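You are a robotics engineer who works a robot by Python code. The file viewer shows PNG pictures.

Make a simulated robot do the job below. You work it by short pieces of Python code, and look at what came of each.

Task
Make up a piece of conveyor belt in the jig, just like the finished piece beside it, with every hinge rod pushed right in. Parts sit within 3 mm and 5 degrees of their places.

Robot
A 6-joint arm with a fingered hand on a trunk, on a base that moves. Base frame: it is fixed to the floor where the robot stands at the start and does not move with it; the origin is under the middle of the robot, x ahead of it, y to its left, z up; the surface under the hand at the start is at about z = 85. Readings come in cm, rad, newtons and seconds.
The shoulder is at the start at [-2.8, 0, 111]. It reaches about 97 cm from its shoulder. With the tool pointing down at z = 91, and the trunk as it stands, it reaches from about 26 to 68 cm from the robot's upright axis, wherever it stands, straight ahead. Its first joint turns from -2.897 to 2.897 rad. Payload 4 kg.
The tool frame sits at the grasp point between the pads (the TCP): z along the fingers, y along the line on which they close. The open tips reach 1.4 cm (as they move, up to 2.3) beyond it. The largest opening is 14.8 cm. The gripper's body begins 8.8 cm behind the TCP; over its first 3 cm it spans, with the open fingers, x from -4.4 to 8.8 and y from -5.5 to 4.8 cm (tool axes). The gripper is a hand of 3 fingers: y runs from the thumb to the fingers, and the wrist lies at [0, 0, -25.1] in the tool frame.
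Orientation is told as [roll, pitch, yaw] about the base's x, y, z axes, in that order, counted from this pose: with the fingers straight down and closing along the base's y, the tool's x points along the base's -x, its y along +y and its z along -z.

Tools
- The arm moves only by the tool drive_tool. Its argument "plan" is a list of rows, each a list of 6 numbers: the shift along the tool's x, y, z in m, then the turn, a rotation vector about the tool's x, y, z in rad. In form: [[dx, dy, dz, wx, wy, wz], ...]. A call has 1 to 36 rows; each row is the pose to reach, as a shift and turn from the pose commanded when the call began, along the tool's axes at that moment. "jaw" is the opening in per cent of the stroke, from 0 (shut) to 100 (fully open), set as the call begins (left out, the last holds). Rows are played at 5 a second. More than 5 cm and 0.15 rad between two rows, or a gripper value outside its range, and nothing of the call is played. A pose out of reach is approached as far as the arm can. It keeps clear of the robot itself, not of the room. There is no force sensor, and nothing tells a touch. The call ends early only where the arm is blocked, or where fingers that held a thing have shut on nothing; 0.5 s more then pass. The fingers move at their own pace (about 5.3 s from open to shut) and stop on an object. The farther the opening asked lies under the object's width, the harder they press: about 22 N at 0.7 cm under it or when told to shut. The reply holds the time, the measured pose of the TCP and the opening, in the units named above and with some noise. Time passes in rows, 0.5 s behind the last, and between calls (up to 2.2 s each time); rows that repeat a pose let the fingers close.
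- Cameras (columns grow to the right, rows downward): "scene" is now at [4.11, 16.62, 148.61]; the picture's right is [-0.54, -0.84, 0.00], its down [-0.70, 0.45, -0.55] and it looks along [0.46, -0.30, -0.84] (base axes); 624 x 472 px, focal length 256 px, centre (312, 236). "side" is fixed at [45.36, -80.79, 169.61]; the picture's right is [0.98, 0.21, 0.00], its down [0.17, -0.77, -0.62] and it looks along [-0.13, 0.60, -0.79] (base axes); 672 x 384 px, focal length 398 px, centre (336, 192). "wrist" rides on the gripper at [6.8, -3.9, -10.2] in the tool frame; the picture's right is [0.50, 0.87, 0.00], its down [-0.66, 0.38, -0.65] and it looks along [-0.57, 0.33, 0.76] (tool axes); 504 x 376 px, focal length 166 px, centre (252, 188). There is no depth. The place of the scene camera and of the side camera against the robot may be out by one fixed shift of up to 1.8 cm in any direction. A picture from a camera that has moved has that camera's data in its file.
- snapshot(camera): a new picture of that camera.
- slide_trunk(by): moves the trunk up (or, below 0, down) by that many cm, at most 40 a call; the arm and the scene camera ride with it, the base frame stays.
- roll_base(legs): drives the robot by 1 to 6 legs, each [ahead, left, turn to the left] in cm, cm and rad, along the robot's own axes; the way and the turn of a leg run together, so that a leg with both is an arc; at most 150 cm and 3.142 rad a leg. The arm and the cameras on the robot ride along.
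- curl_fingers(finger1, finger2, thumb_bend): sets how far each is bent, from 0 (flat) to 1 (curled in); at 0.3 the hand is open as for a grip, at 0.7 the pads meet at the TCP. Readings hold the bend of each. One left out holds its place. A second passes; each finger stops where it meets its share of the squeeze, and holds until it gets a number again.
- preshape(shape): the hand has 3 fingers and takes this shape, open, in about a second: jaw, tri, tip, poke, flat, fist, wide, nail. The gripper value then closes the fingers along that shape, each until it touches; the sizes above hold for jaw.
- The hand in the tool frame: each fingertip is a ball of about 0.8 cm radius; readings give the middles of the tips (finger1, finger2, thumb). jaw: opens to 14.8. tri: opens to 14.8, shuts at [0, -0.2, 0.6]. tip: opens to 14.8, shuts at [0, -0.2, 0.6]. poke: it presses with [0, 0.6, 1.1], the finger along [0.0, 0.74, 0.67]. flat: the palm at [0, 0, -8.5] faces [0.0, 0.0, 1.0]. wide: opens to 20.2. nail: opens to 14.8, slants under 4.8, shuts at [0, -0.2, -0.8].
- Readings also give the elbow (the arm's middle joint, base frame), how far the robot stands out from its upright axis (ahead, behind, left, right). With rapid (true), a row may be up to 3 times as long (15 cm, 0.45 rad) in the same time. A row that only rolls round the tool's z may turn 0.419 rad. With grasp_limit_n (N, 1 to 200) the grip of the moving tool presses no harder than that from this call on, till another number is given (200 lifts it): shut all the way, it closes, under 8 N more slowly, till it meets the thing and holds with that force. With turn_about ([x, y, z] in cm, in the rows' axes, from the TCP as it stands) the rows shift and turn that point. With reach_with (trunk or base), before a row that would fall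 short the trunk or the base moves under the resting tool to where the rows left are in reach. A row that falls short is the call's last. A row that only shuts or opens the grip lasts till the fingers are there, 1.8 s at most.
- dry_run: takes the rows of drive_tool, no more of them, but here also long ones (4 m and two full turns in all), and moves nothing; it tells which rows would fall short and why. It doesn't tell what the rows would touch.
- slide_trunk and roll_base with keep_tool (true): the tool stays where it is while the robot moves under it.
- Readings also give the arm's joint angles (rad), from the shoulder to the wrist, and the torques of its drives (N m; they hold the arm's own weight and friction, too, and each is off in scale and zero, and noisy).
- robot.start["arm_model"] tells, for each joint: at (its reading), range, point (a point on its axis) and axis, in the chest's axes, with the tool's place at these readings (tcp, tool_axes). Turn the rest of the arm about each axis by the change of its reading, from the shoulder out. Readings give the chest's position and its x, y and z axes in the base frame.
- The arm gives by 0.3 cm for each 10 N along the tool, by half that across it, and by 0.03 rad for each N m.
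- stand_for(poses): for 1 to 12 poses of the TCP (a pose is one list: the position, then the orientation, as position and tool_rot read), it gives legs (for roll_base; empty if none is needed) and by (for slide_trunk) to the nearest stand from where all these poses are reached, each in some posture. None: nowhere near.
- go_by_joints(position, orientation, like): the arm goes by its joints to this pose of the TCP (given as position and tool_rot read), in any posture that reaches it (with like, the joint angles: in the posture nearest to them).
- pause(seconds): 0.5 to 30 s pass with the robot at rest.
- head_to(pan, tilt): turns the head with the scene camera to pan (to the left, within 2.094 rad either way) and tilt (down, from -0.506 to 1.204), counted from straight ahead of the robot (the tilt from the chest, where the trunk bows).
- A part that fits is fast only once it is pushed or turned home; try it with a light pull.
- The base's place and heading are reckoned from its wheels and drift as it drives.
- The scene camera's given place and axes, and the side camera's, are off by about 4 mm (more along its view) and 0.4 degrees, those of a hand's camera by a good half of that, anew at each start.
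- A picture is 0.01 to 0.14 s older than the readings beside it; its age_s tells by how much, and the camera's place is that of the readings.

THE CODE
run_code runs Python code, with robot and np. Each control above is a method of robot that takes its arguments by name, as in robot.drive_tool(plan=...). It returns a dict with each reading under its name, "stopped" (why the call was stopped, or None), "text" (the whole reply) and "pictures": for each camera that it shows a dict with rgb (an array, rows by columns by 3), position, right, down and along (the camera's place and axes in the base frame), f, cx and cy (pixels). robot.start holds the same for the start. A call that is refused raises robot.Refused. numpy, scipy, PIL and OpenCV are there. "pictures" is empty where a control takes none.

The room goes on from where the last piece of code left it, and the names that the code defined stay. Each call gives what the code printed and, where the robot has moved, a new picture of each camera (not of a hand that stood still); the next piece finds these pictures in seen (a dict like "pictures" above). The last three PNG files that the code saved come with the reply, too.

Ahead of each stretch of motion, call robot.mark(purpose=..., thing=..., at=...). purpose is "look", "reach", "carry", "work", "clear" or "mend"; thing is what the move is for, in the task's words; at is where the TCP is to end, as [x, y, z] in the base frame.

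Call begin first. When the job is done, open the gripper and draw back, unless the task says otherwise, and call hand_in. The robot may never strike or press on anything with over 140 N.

Request:
begin()

```text
The code runs in /workdir/runs/start0.
time: 0.0
position: [34.03, -6.42, 115.89]
tool_rot: [-0.001, -0.001, 0.002]
opening: 14.79
shape: jaw
bend: [0.3, 0.3, 0.3]
fingertips: [[7.16, 4.07, 0.65], [-7.09, 4.08, 0.63], [0.05, -8.15, 0.62]]
joint angles: [0.195, -0.154, 0.0, 1.911, 0.03, 1.241, -1.773]
joint torques: [0.59, -8.39, -0.22, -7.67, 0.05, 0.04, 0.03]
elbow: [0.56, 0.27, 148.35]
trunk travel left (down, up): [-26.1, 5.6]
robot x, y, heading: [-0.01, 0.02, -0.001]
stands out: [42.2, 28.7, 35.3, 26.0]
chest position: [-5.7, 0.06, 111.47]
chest axes: [[0.9894, 0.0, -0.1454], [0.0, 1.0, 0.0], [0.1454, 0.0, 0.9894]]
head pan, tilt: [-0.572, 0.991]
at 0 s; pictures: scene, wrist, side
```

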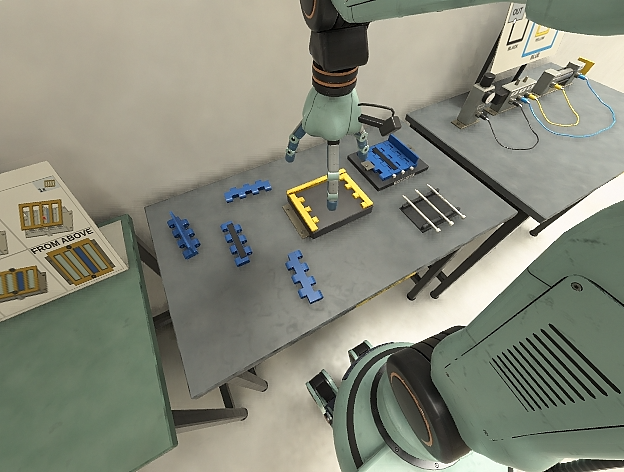

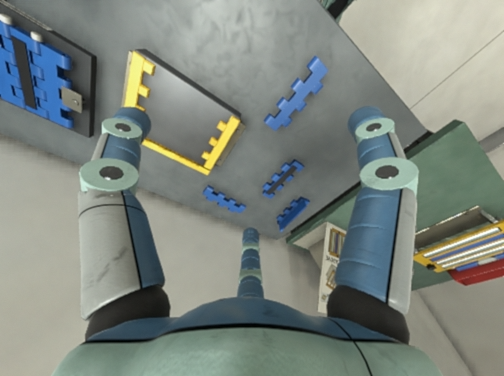

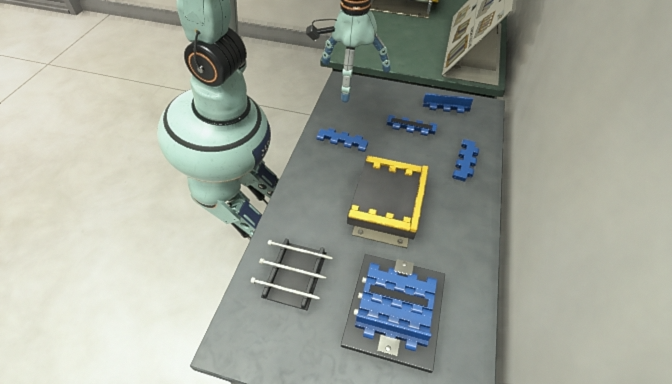

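```python
from PIL import Image
import json
print(robot.start.keys())
print(robot.start['text'])
print(robot.start['arm_model'])
P=robot.start['pictures']
for k,v in P.items():
    print(k,{a:b for a,b in v.items() if a!='rgb'}, v['rgb'].shape)
def crop(p,box,s,name):
    im=Image.fromarray(p['rgb'] if isinstance(p,dict) else p).crop(box)
    im=im.resize((int(im.width*s),int(im.height*s)),Image.BICUBIC); im.save(name)
crop(P['side'],(230,220,470,384),5,'a.png')
crop(P['side'],(300,80,500,250),5,'b.png')
crop(P['scene'],(150,120,480,320),4,'c.png')
```

```text
dict_keys(['stopped', 'text', 'time', 'position', 'tool_rot', 'opening', 'shape', 'bend', 'fingertips', 'joint angles', 'joint torques', 'elbow', 'trunk travel left (down, up)', 'robot x, y, heading', 'stands out', 'chest position', 'chest axes', 'head pan, tilt', 'pictures', 'arm_model'])
time: 0.0
position: [34.03, -6.42, 115.89]
tool_rot: [-0.001, -0.001, 0.002]
opening: 14.79
shape: jaw
bend: [0.3, 0.3, 0.3]
fingertips: [[7.16, 4.07, 0.65], [-7.09, 4.08, 0.63], [0.05, -8.15, 0.62]]
joint angles: [0.195, -0.154, 0.0, 1.911, 0.03, 1.241, -1.773]
joint torques: [0.59, -8.39, -0.22, -7.67, 0.05, 0.04, 0.03]
elbow: [0.56, 0.27, 148.35]
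trunk travel left (down, up): [-26.1, 5.6]
robot x, y, heading: [-0.01, 0.02, -0.001]
stands out: [42.2, 28.7, 35.3, 26.0]
chest position: [-5.7, 0.06, 111.47]
chest axes: [[0.9894, 0.0, -0.1454], [0.0, 1.0, 0.0], [0.1454, 0.0, 0.9894]]
head pan, tilt: [-0.572, 0.991]
{'at': [0.19565, -0.15411, 0.0, 1.91114, 0.02985, 1.24145, -1.77413], 'range': [[-2.86234, 2.86234], [-1.46608, 2.05949], [0.0, 0.0], [0.03491, 2.56563], [-2.86234, 2.86234], [-2.00713, 2.00713], [-3.00197, 3.00197]], 'point': [[3.0, 0.0, -16.75], [3.0, 0.0, 0.0], [1.31, 0.34, 11.1], [1.05, 0.39, 37.58], [12.4, -1.86, 39.27], [35.05, -6.35, 34.92], [36.07, -6.35, 27.99]], 'axis': [[0.0, 0.0, -1.0], [0.1945, 0.9809, 0.0], [0.0, 0.0, 0.0], [0.1945, 0.9809, 0.0], [0.964, -0.1911, -0.1851], [0.1998, 0.9794, 0.0293], [0.1455, -0.0001, -0.9894]], 'slides': [False, False, False, False, False, False, False], 'tcp': [38.7, -6.36, 10.12], 'tool_axes': [[-0.9894, 0.0, -0.1455], [0.0, 1.0, -0.0001], [0.1455, -0.0001, -0.9894]]}
scene {'position': array([  4.11,  16.62, 148.61]), 'right': array([-0.5416, -0.8406,  0.    ]), 'down': array([-0.7032,  0.4531, -0.5479]), 'along': array([ 0.4606, -0.2967, -0.8365]), 'f': 256.1, 'cx': 312.0, 'cy': 236.0, 'age_s': 0.057} (472, 624, 3)
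wrist {'position': array([ 27.17, -10.32, 126.  ]), 'right': array([-5.005e-01,  8.657e-01, -3.000e-04]), 'down': array([0.6545, 0.3787, 0.6544]), 'along': array([ 0.5667,  0.3273, -0.7561]), 'f': 166.4, 'cx': 252.0, 'cy': 188.0, 'age_s': 0.026} (376, 504, 3)
side {'position': array([ 45.36, -80.79, 169.61]), 'right': array([0.9772, 0.2121, 0.    ]), 'down': array([ 0.1671, -0.7699, -0.6159]), 'along': array([-0.1306,  0.6019, -0.7878]), 'f': 397.7, 'cx': 336.0, 'cy': 192.0, 'age_s': 0.049} (384, 672, 3)
at 0 s; pictures: a.png, b.png, c.png
```

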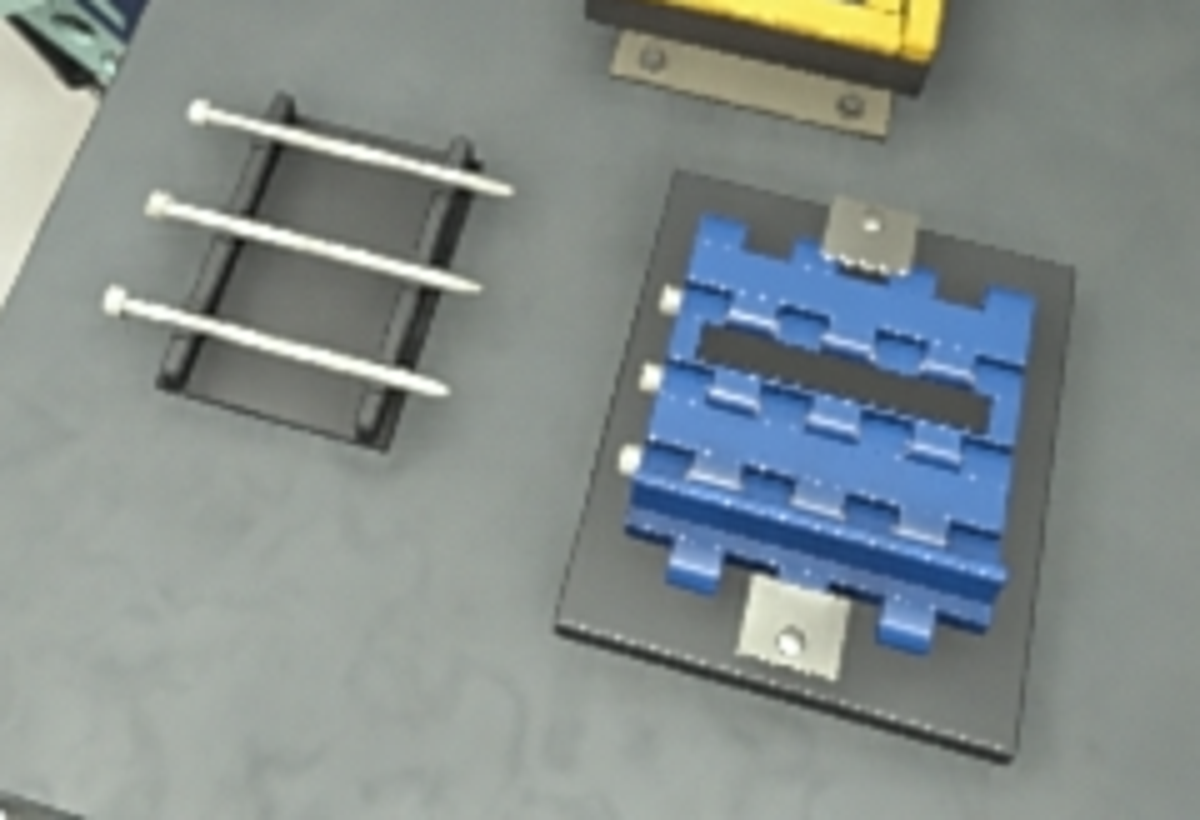

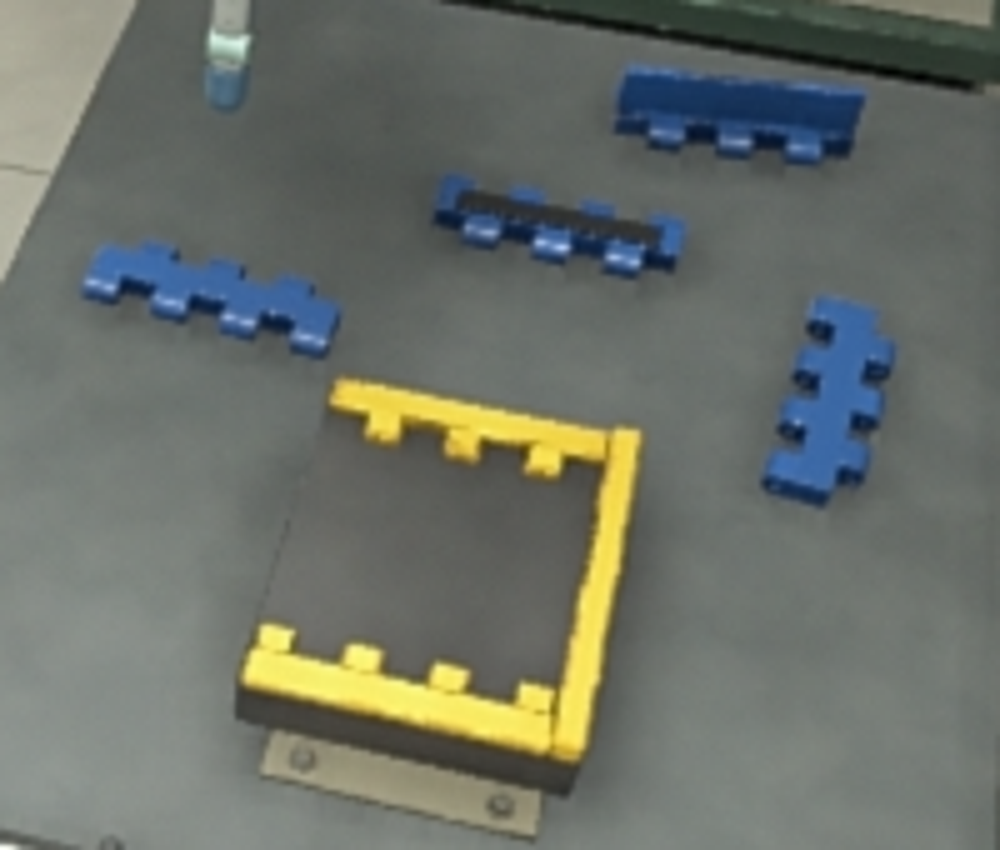

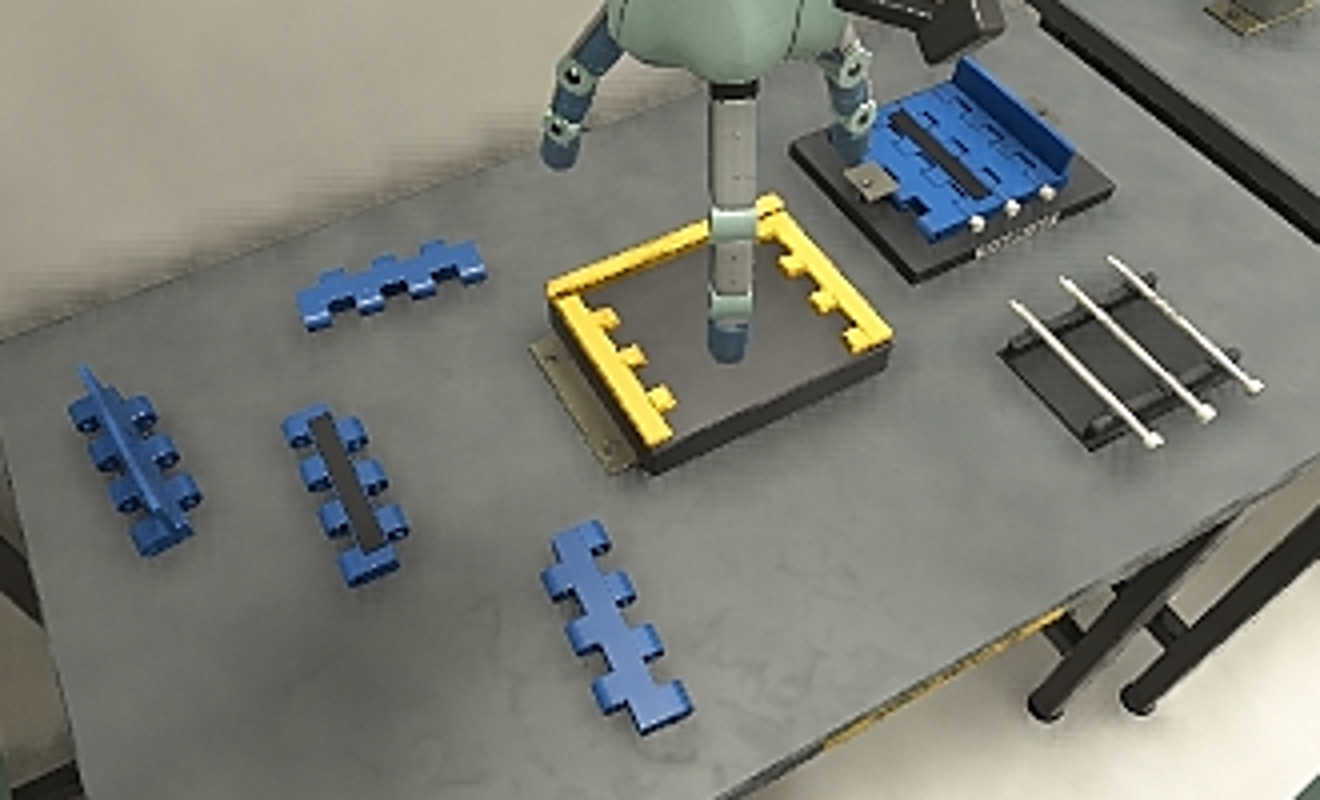

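```python
import cv2
from scipy.spatial.transform import Rotation as Rot
def snap(cam,n=8):
    acc=None
    ps=[]
    for i in range(n):
        r=robot.snapshot(camera=cam)
        p=r['pictures'][cam]; ps.append(p)
    q=dict(ps[-1]); q['rgb']=np.clip(np.mean([p['rgb'].astype(float) for p in ps],0)+.5,0,255).astype(np.uint8)
    for k in ['position','right','down','along']:
        q[k]=np.mean([p[k] for p in ps],0)
    return q
def proj(p,X):
    X=np.asarray(X,float); d=X-p['position']
    z=d@p['along']
    return np.stack([p['cx']+p['f']*(d@p['right'])/z, p['cy']+p['f']*(d@p['down'])/z],-1)
def ray(p,u,v):
    d=p['along']+p['right']*(u-p['cx'])/p['f']+p['down']*(v-p['cy'])/p['f']
    return d/np.linalg.norm(d)
def onz(p,u,v,z):
    d=ray(p,u,v); return p['position']+d*(z-p['position'][2])/d[2]
def tri(obs):
    A=np.zeros((3,3));b=np.zeros(3)
    for p,u,v in obs:
        d=ray(p,u,v);M=np.eye(3)-np.outer(d,d);A+=M;b+=M@p['position']
    X=np.linalg.solve(A,b)
    return X,[np.round(proj(p,X)-[u,v],1) for p,u,v in obs]
r=robot.snapshot(camera='side'); print(r['text'])
S0={c:snap(c,10) for c in ['scene','side','wrist']}
r=robot.snapshot(camera='side'); print(r['text'])
crop(S0['side'],(330,240,460,380),8,'a.png')
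crop(S0['scene'],(330,120,480,250),8,'b.png')
crop(S0['wrist'],(0,0,340,250),4,'c.png')
```

```text
taken
taken
at 0 s; pictures: a.png, b.png, c.png
```

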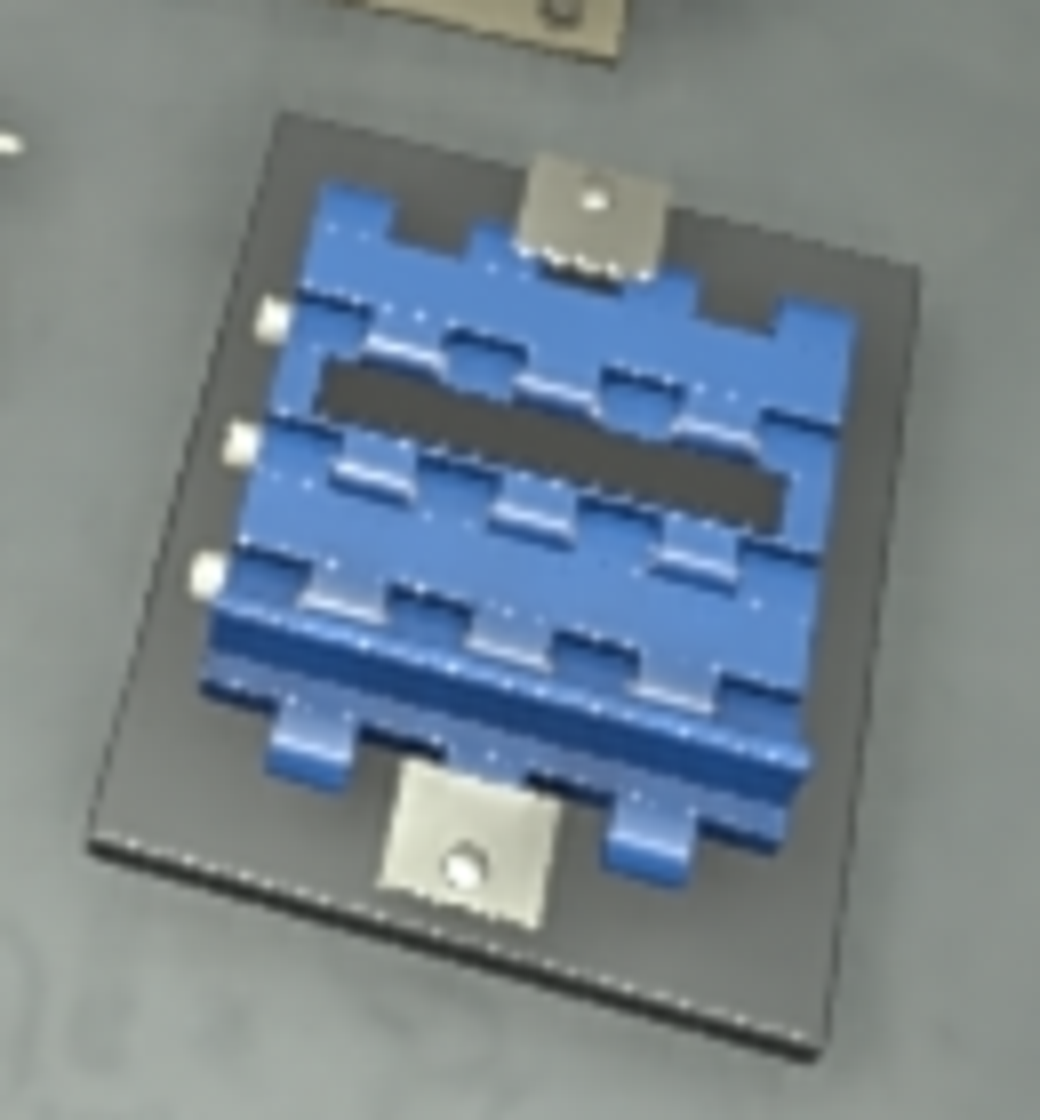

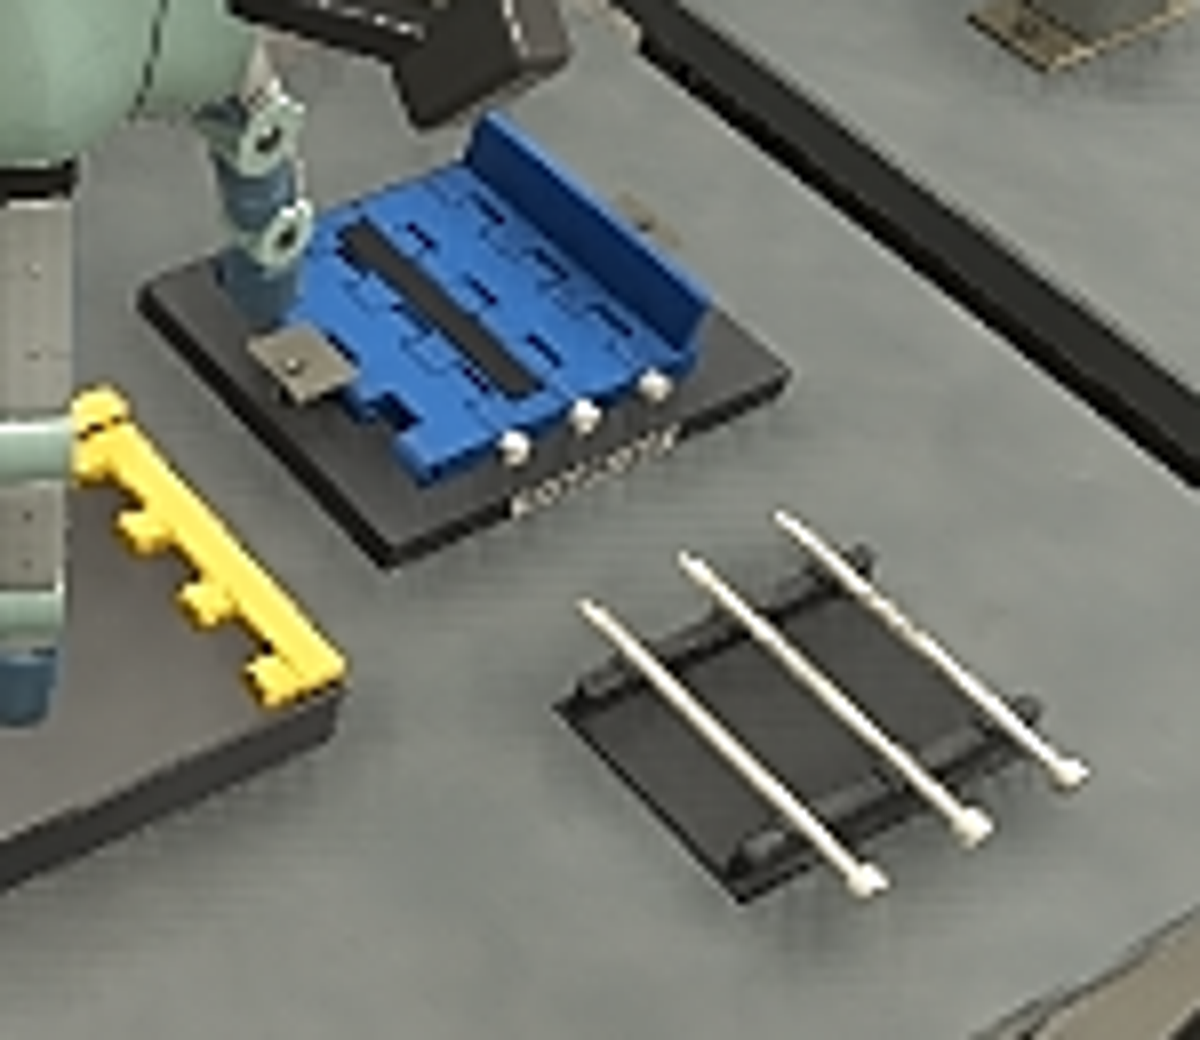

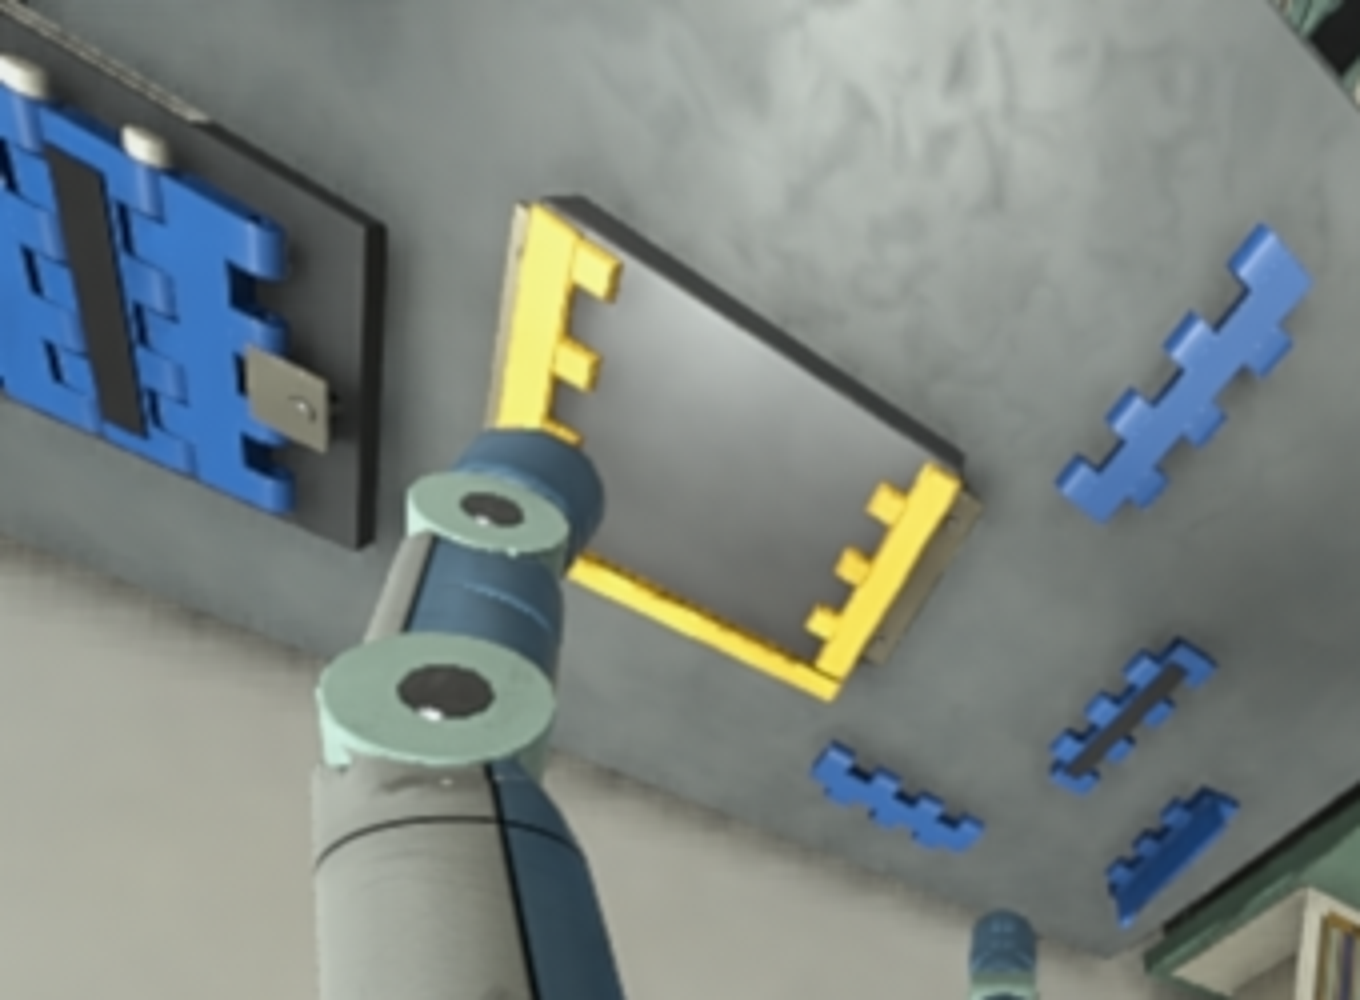

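```python
from PIL import ImageDraw
def ortho(p,z,xr,yr,s,name=None,grid=5):
    # image: up = +x, left = +y
    W=int((yr[1]-yr[0])*s);H=int((xr[1]-xr[0])*s)
    jj,ii=np.meshgrid(np.arange(W)+.5,np.arange(H)+.5)
    X=np.stack([xr[1]-ii/s,yr[1]-jj/s,np.full(ii.shape,z)],-1)
    uv=proj(p,X)-.5
    bad=((X-p['position'])@p['along'])<=0
    uv[bad]=-10
    im=cv2.remap(p['rgb'],uv[...,0].astype(np.float32),uv[...,1].astype(np.float32),cv2.INTER_CUBIC)
    I=Image.fromarray(im);d=ImageDraw.Draw(I,'RGBA')
    if grid:
        for x in np.arange(np.ceil(xr[0]/grid)*grid,xr[1],grid):
            d.line([(0,(xr[1]-x)*s),(W,(xr[1]-x)*s)],fill=(255,0,0,70));d.text((2,(xr[1]-x)*s),f'{x:g}',fill=(255,255,255,255))
        for y in np.arange(np.ceil(yr[0]/grid)*grid,yr[1],grid):
            d.line([((yr[1]-y)*s,0),((yr[1]-y)*s,H)],fill=(255,0,0,70));d.text(((yr[1]-y)*s+2,2),f'{y:g}',fill=(255,255,255,255))
    if name:I.save(name)
    return I
for c,n in zip(['scene','side','wrist'],'abc'):
    ortho(S0[c],86.5,(15,70),(-65,30),14,n+'.png')
```

```text
at 0 s; pictures: a.png, b.png, c.png
```

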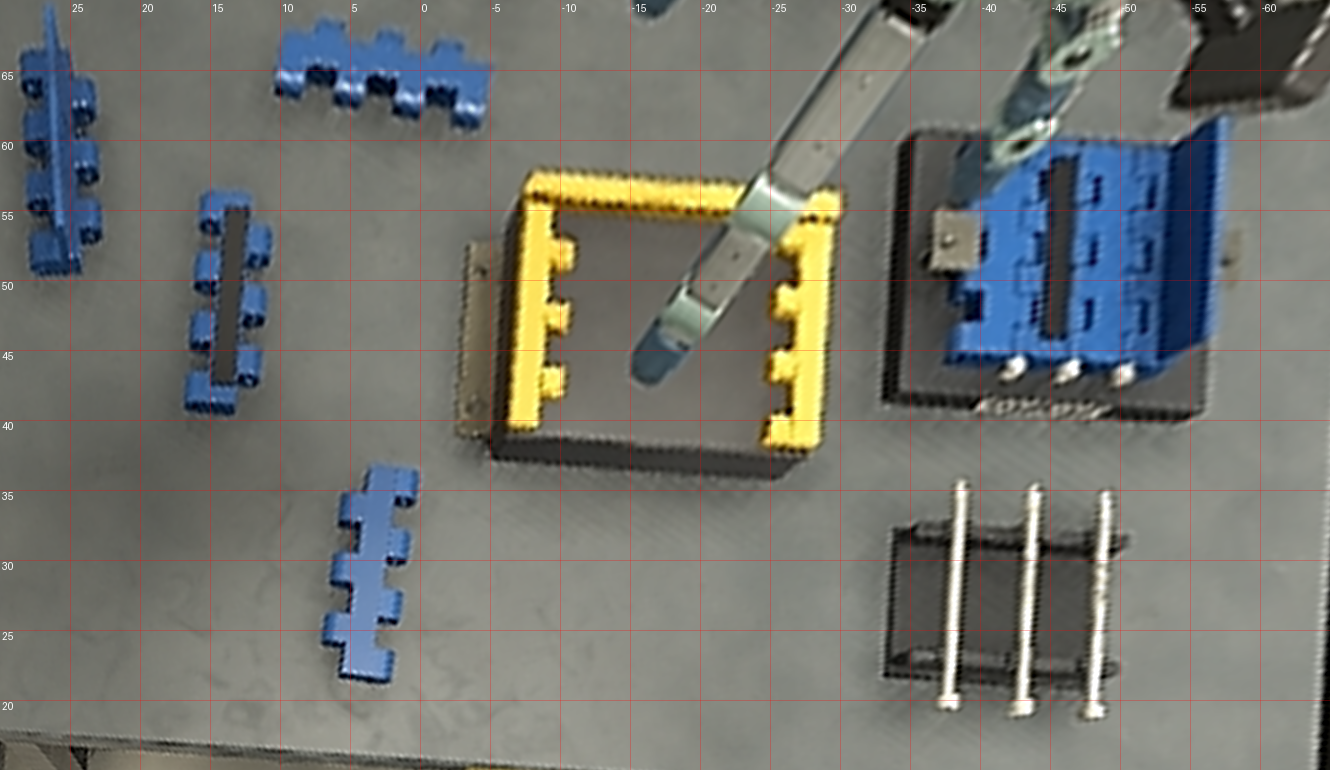

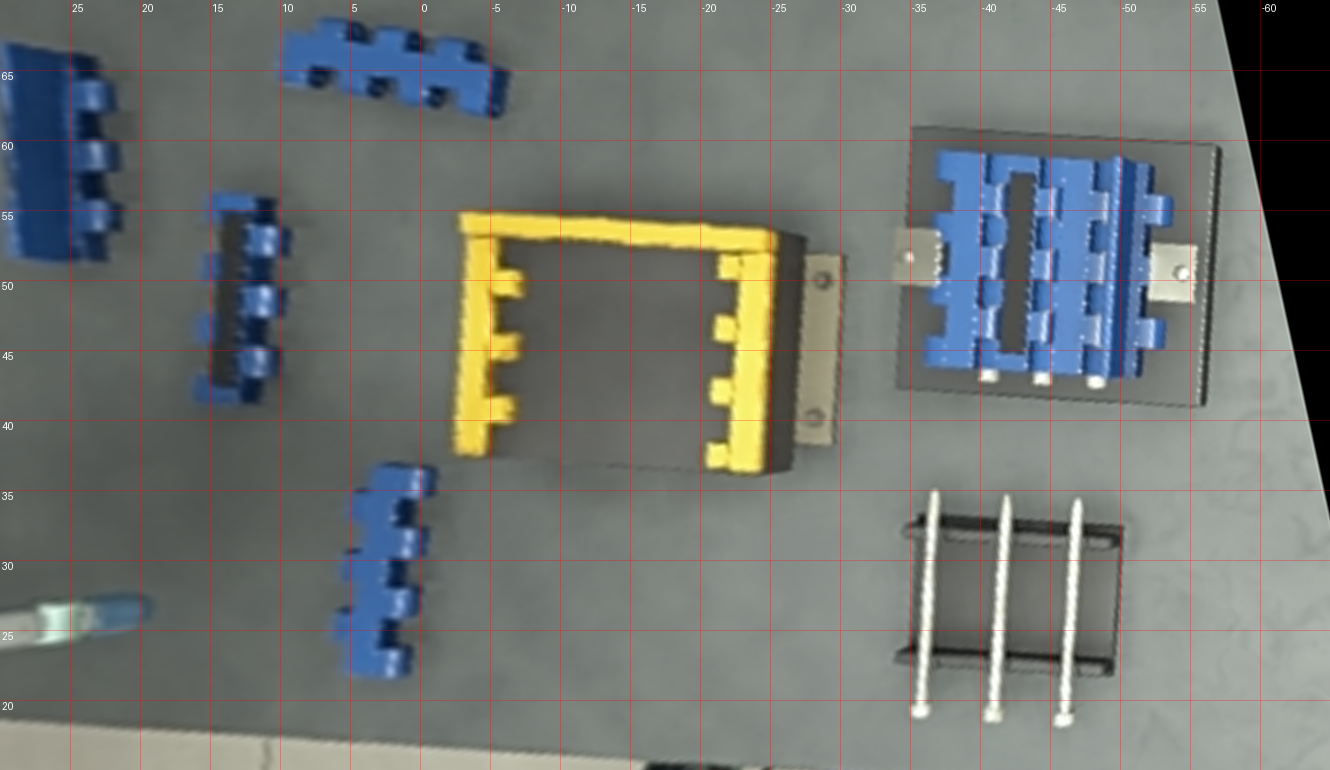

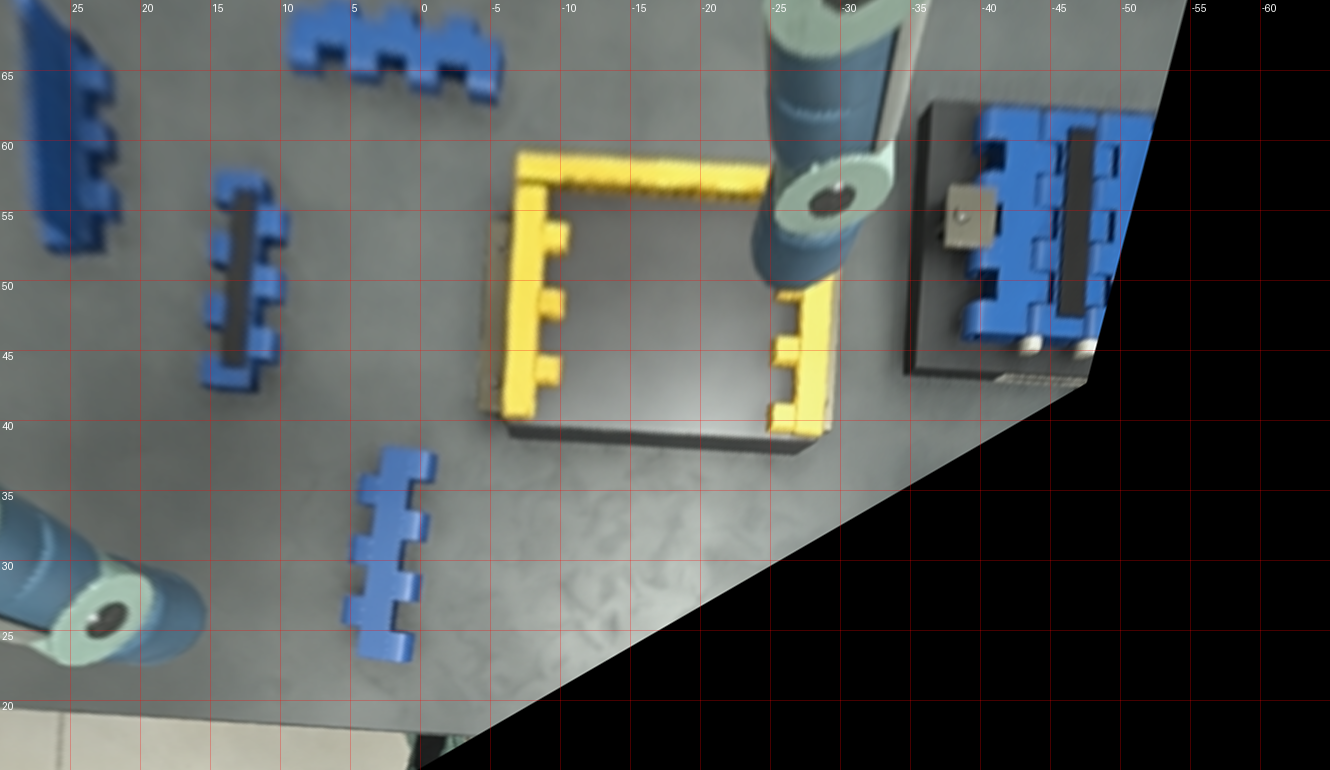

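```python
for i in range(3):
    r=robot.snapshot(camera='wrist'); p=r['pictures']['wrist']; print(r.keys(),p['position'],p['right'],p['along'],p['age_s'])
crop(S0['side'],(335,145,445,255),10,'a.png')
crop(S0['scene'],(275,155,385,250),10,'b.png')
crop(S0['wrist'],(110,40,250,185),8,'c.png')
for pose in [[30,2.5,87,0,0,-.14],[66,2,87,0,0,-1.7],[49.5,13,87,0,0,3.07],[59,25,89,0,0,3.1],[46,-10,91,0,0,3.09],[24,-37,88,0,0,-.05],[24,-47,88,0,0,-.05],[25,-11,90,0,0,-.05],[23,-11,90,0,0,-.05]]:
    print(pose, robot.stand_for(poses=[pose])['text'])
```

```text
dict_keys(['stopped', 'text', 'taken', 'pictures']) [ 27.17 -10.32 126.  ] [-5.005e-01  8.657e-01 -3.000e-04] [ 0.5667  0.3273 -0.7561] 0.026
dict_keys(['stopped', 'text', 'taken', 'pictures']) [ 27.17 -10.32 126.  ] [-5.005e-01  8.657e-01 -3.000e-04] [ 0.5667  0.3273 -0.7561] 0.026
dict_keys(['stopped', 'text', 'taken', 'pictures']) [ 27.17 -10.32 126.  ] [-5.005e-01  8.657e-01 -3.000e-04] [ 0.5667  0.3273 -0.7561] 0.026
[30, 2.5, 87, 0, 0, -0.14] legs: []
by: 0.0
[66, 2, 87, 0, 0, -1.7] legs: [[15.0, 0.0, 0.0]]
by: -10.0
[49.5, 13, 87, 0, 0, 3.07] legs: []
by: 0.0
[59, 25, 89, 0, 0, 3.1] legs: [[15.0, 0.0, 0.0]]
by: -10.0
[46, -10, 91, 0, 0, 3.09] legs: []
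by: 0.0
[24, -37, 88, 0, 0, -0.05] legs: []
by: 0.0
[24, -47, 88, 0, 0, -0.05] legs: []
by: 0.0
[25, -11, 90, 0, 0, -0.05] legs: []
by: 0.0
[23, -11, 90, 0, 0, -0.05] legs: []
by: 0.0
at 0 s; pictures: scene, wrist, side, a.png, b.png, c.png
```

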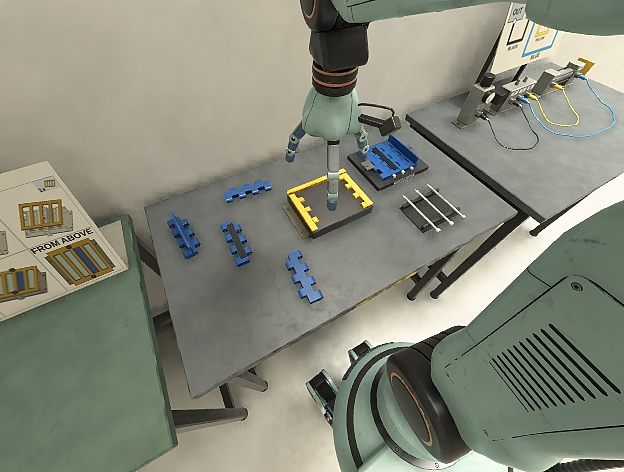

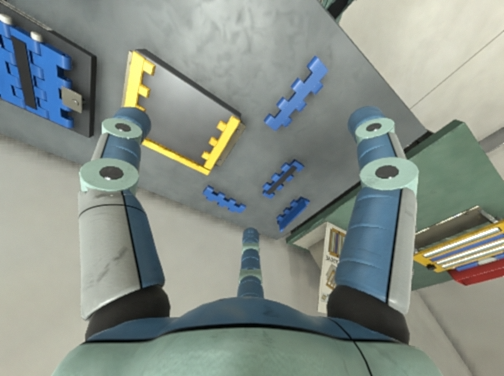

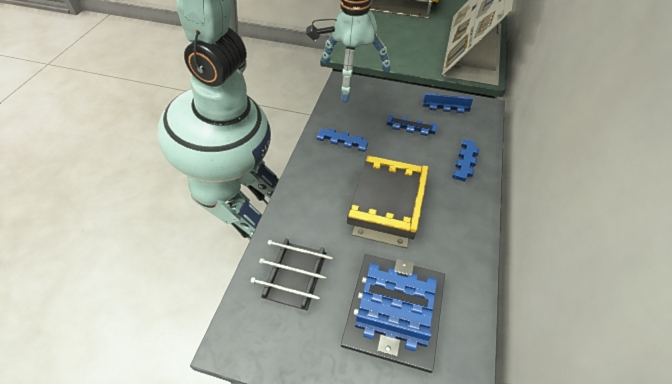

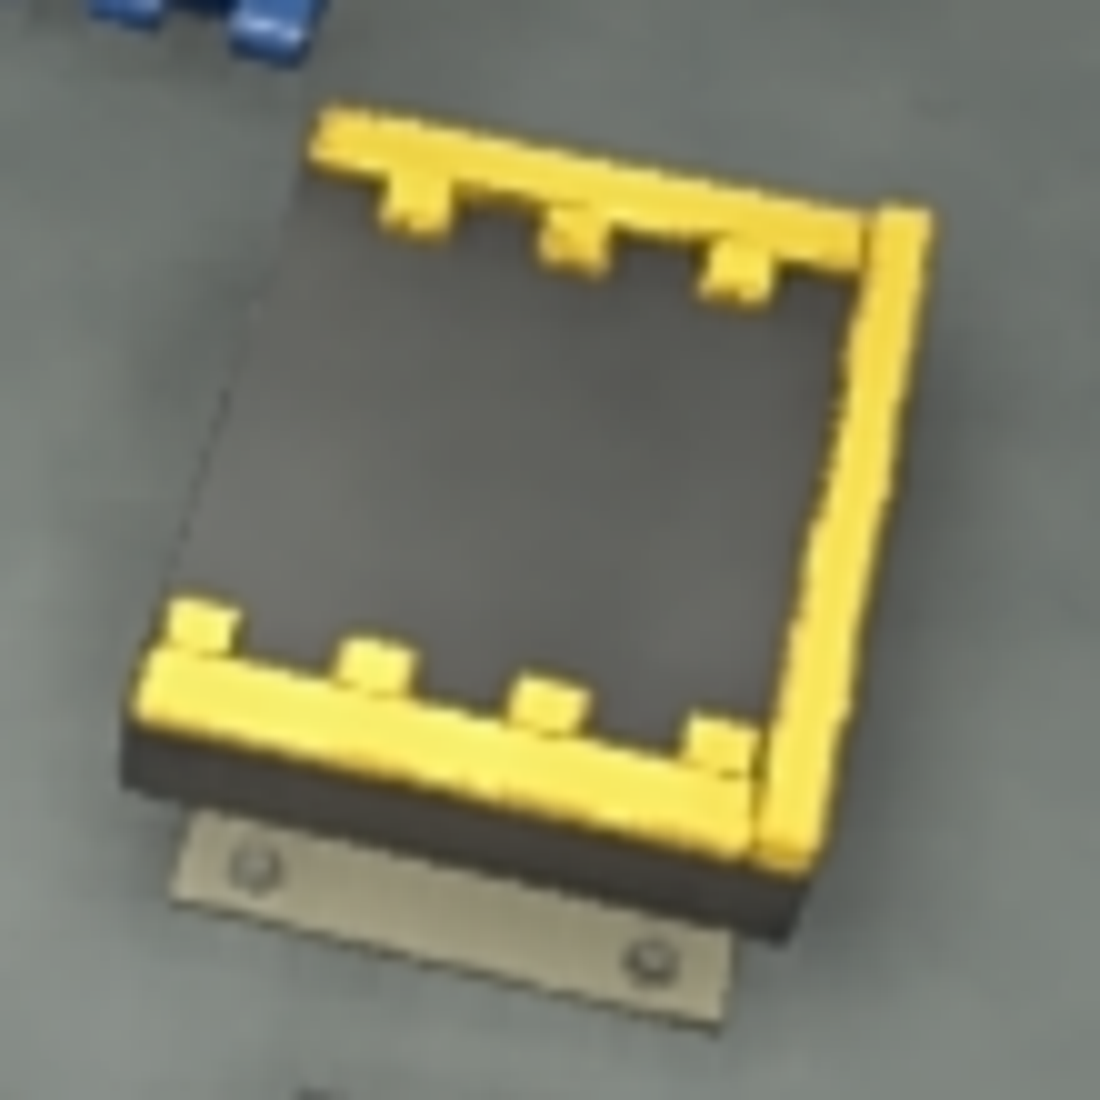

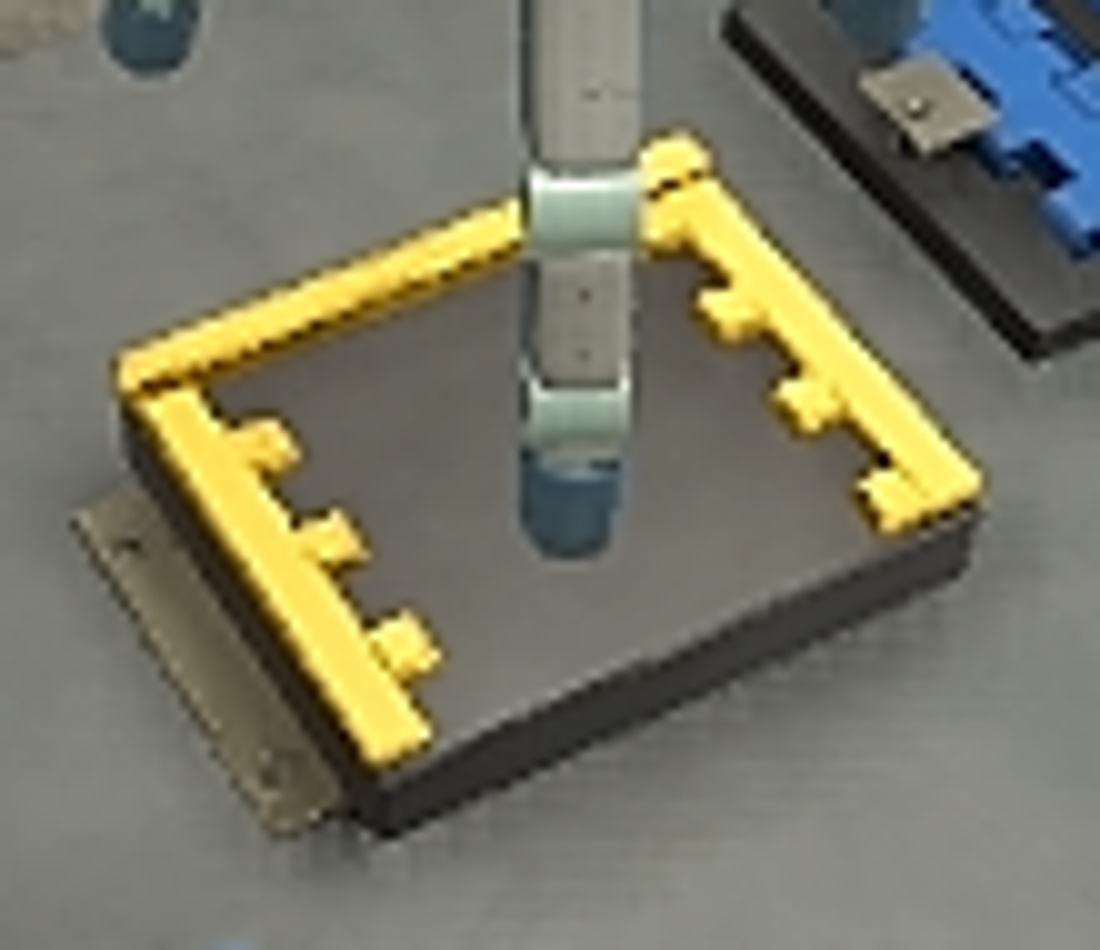

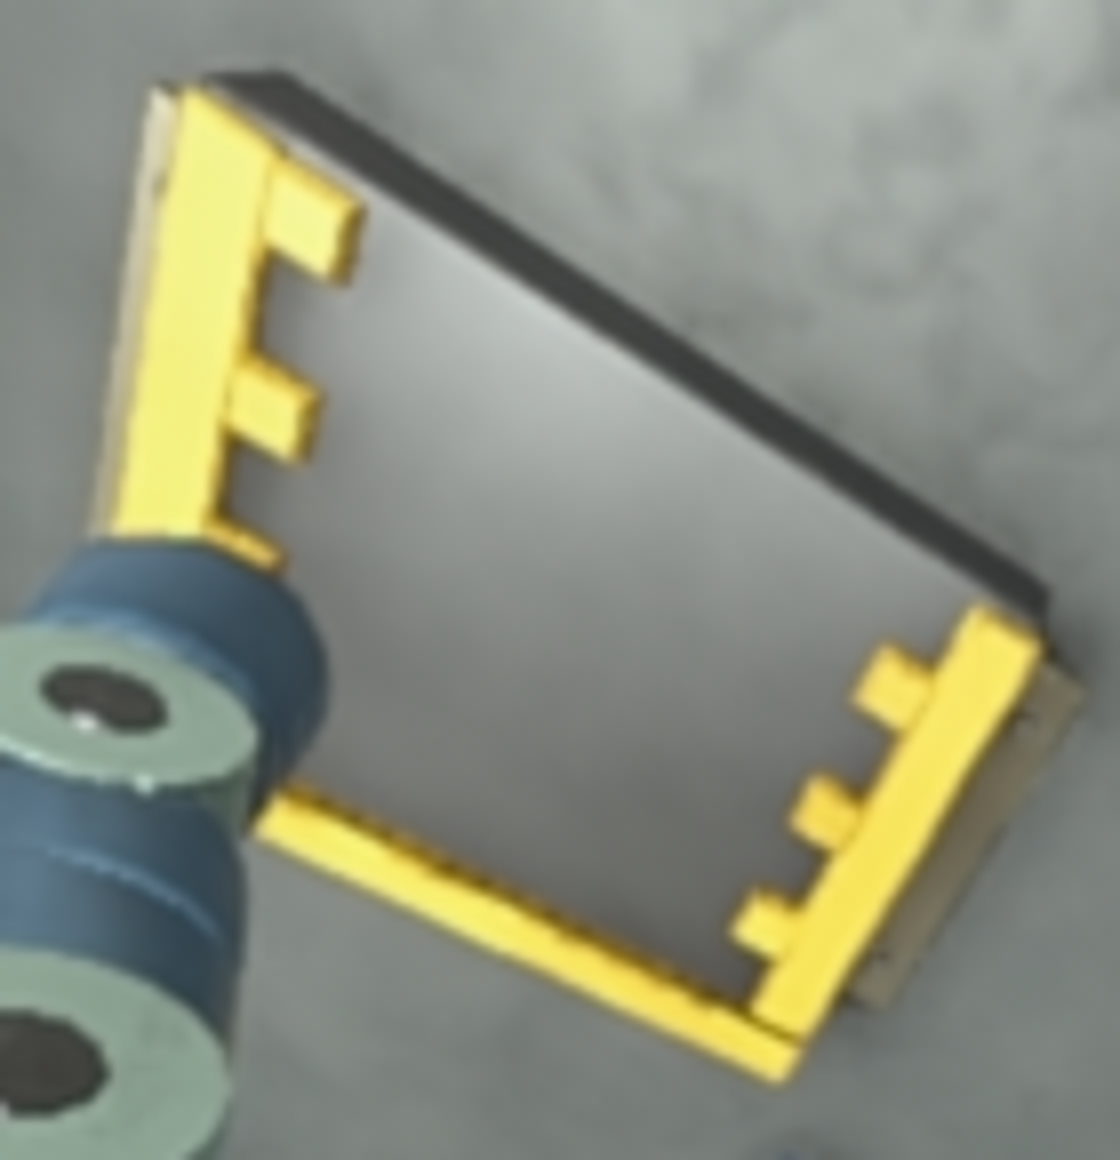

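```python
R0=np.diag([-1.,1,-1])
def RM(rpy): return Rot.from_euler('xyz',rpy).as_matrix()@R0
def RY(deg): return RM([0,0,np.radians(deg)])
CMD={'p':np.array([34.03,-6.42,115.89]),'R':RM([0,0,0.001])}
def rows_of(poses):
    out=[]
    for p,R in poses:
        out.append(list(CMD['R'].T@(np.array(p)-CMD['p'])/100)+list(Rot.from_matrix(CMD['R'].T@R).as_rotvec()))
    return [[float(a) for a in r] for r in out]
def dry(poses):
    return robot.dry_run(plan=rows_of(poses))['text']
print(dry([([50,0,100],RY(-60)),([66,2,95],RY(-98)),([66,2,90],RY(-98)),([66,2,87],RY(-98))]))
print(dry([([50,0,100],RY(-60)),([59,25,96],RY(0)),([59,25,89],RY(0))]))
print(dry([([50,0,100],RY(-90)),([59,25,96],RY(-178)),([59,25,89],RY(-178))]))
print(dry([([25,-11,100],RY(-3)),([25,-11,90],RY(-3)),([23,-11,90],RY(-3)),([21,-11,90],RY(-3))]))
sc,sd,wr=S0['scene'],S0['side'],S0['wrist']
f=lambda box,s,u,v:(box[0]+u/s,box[1]+v/s)
A=lambda u,v:(sd,335+u/10,145+v/10);B=lambda u,v:(sc,275+u/10,155+v/10);C=lambda u,v:(wr,110+u/8,40+v/8)
print('back-left top',tri([A(935,210),B(115,355),C(785,1088)]))
print('front-left top',tri([A(325,103),B(375,765),C(1045,645)]))
print('front-right top',tri([A(130,705),B(985,480),C(185,88)]))
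print('front-right bottom',tri([A(120,785),B(965,580),C(285,70)]))
print('front-left bottom',tri([B(385,840),C(1050,595)]))
```

```text
every row is in reach
fingertips at the last pose, as now bent (base frame): [[71.0, 8.5, 86.4], [69.0, -5.6, 86.4], [57.8, 3.2, 86.4]]
every row is in reach
fingertips at the last pose, as now bent (base frame): [[51.9, 29.1, 88.4], [66.1, 29.1, 88.4], [59.0, 16.8, 88.4]]
every row is in reach
fingertips at the last pose, as now bent (base frame): [[66.2, 21.2, 88.4], [52.0, 20.7, 88.4], [58.7, 33.2, 88.4]]
would fall short: row 4 (row 4: joint 3 at its end (1 is at the shoulder); short by 1.7 cm and 0.0 rad; the last pose is in reach with the trunk moved by -5.0 cm; with reach_with the robot looks for a place from which the rows are in reach)
fingertips at the last pose, as now bent (base frame): [[14.1, -6.5, 89.4], [28.3, -7.2, 89.4], [20.5, -19.1, 89.4]]
back-left top (array([54.69934618, -6.8489813 , 90.87694388]), [array([1.2, 0. ]), array([ 0.5, -2. ]), array([ 2.5, -2. ])])
front-left top (array([38.27475331, -5.72286759, 89.74196506]), [array([1.3, 1. ]), array([ 0.5, -2.3]), array([ 4. , -2.2])])
front-right top (array([ 36.9467765 , -26.5495858 ,  90.08969381]), [array([1.5, 0.5]), array([ 0.1, -2.3]), array([ 3.8, -4.3])])
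front-right bottom (array([ 36.5991112 , -26.3672964 ,  86.03991626]), [array([0.9, 0.8]), array([-0.2, -2.7]), array([ 4.2, -3.8])])
front-left bottom (array([39.46401501, -6.26553842, 83.08613455]), [array([-1.2, -0.8]), array([ 0. , -1.9])])
at 0 s; pictures: scene, wrist, side
```

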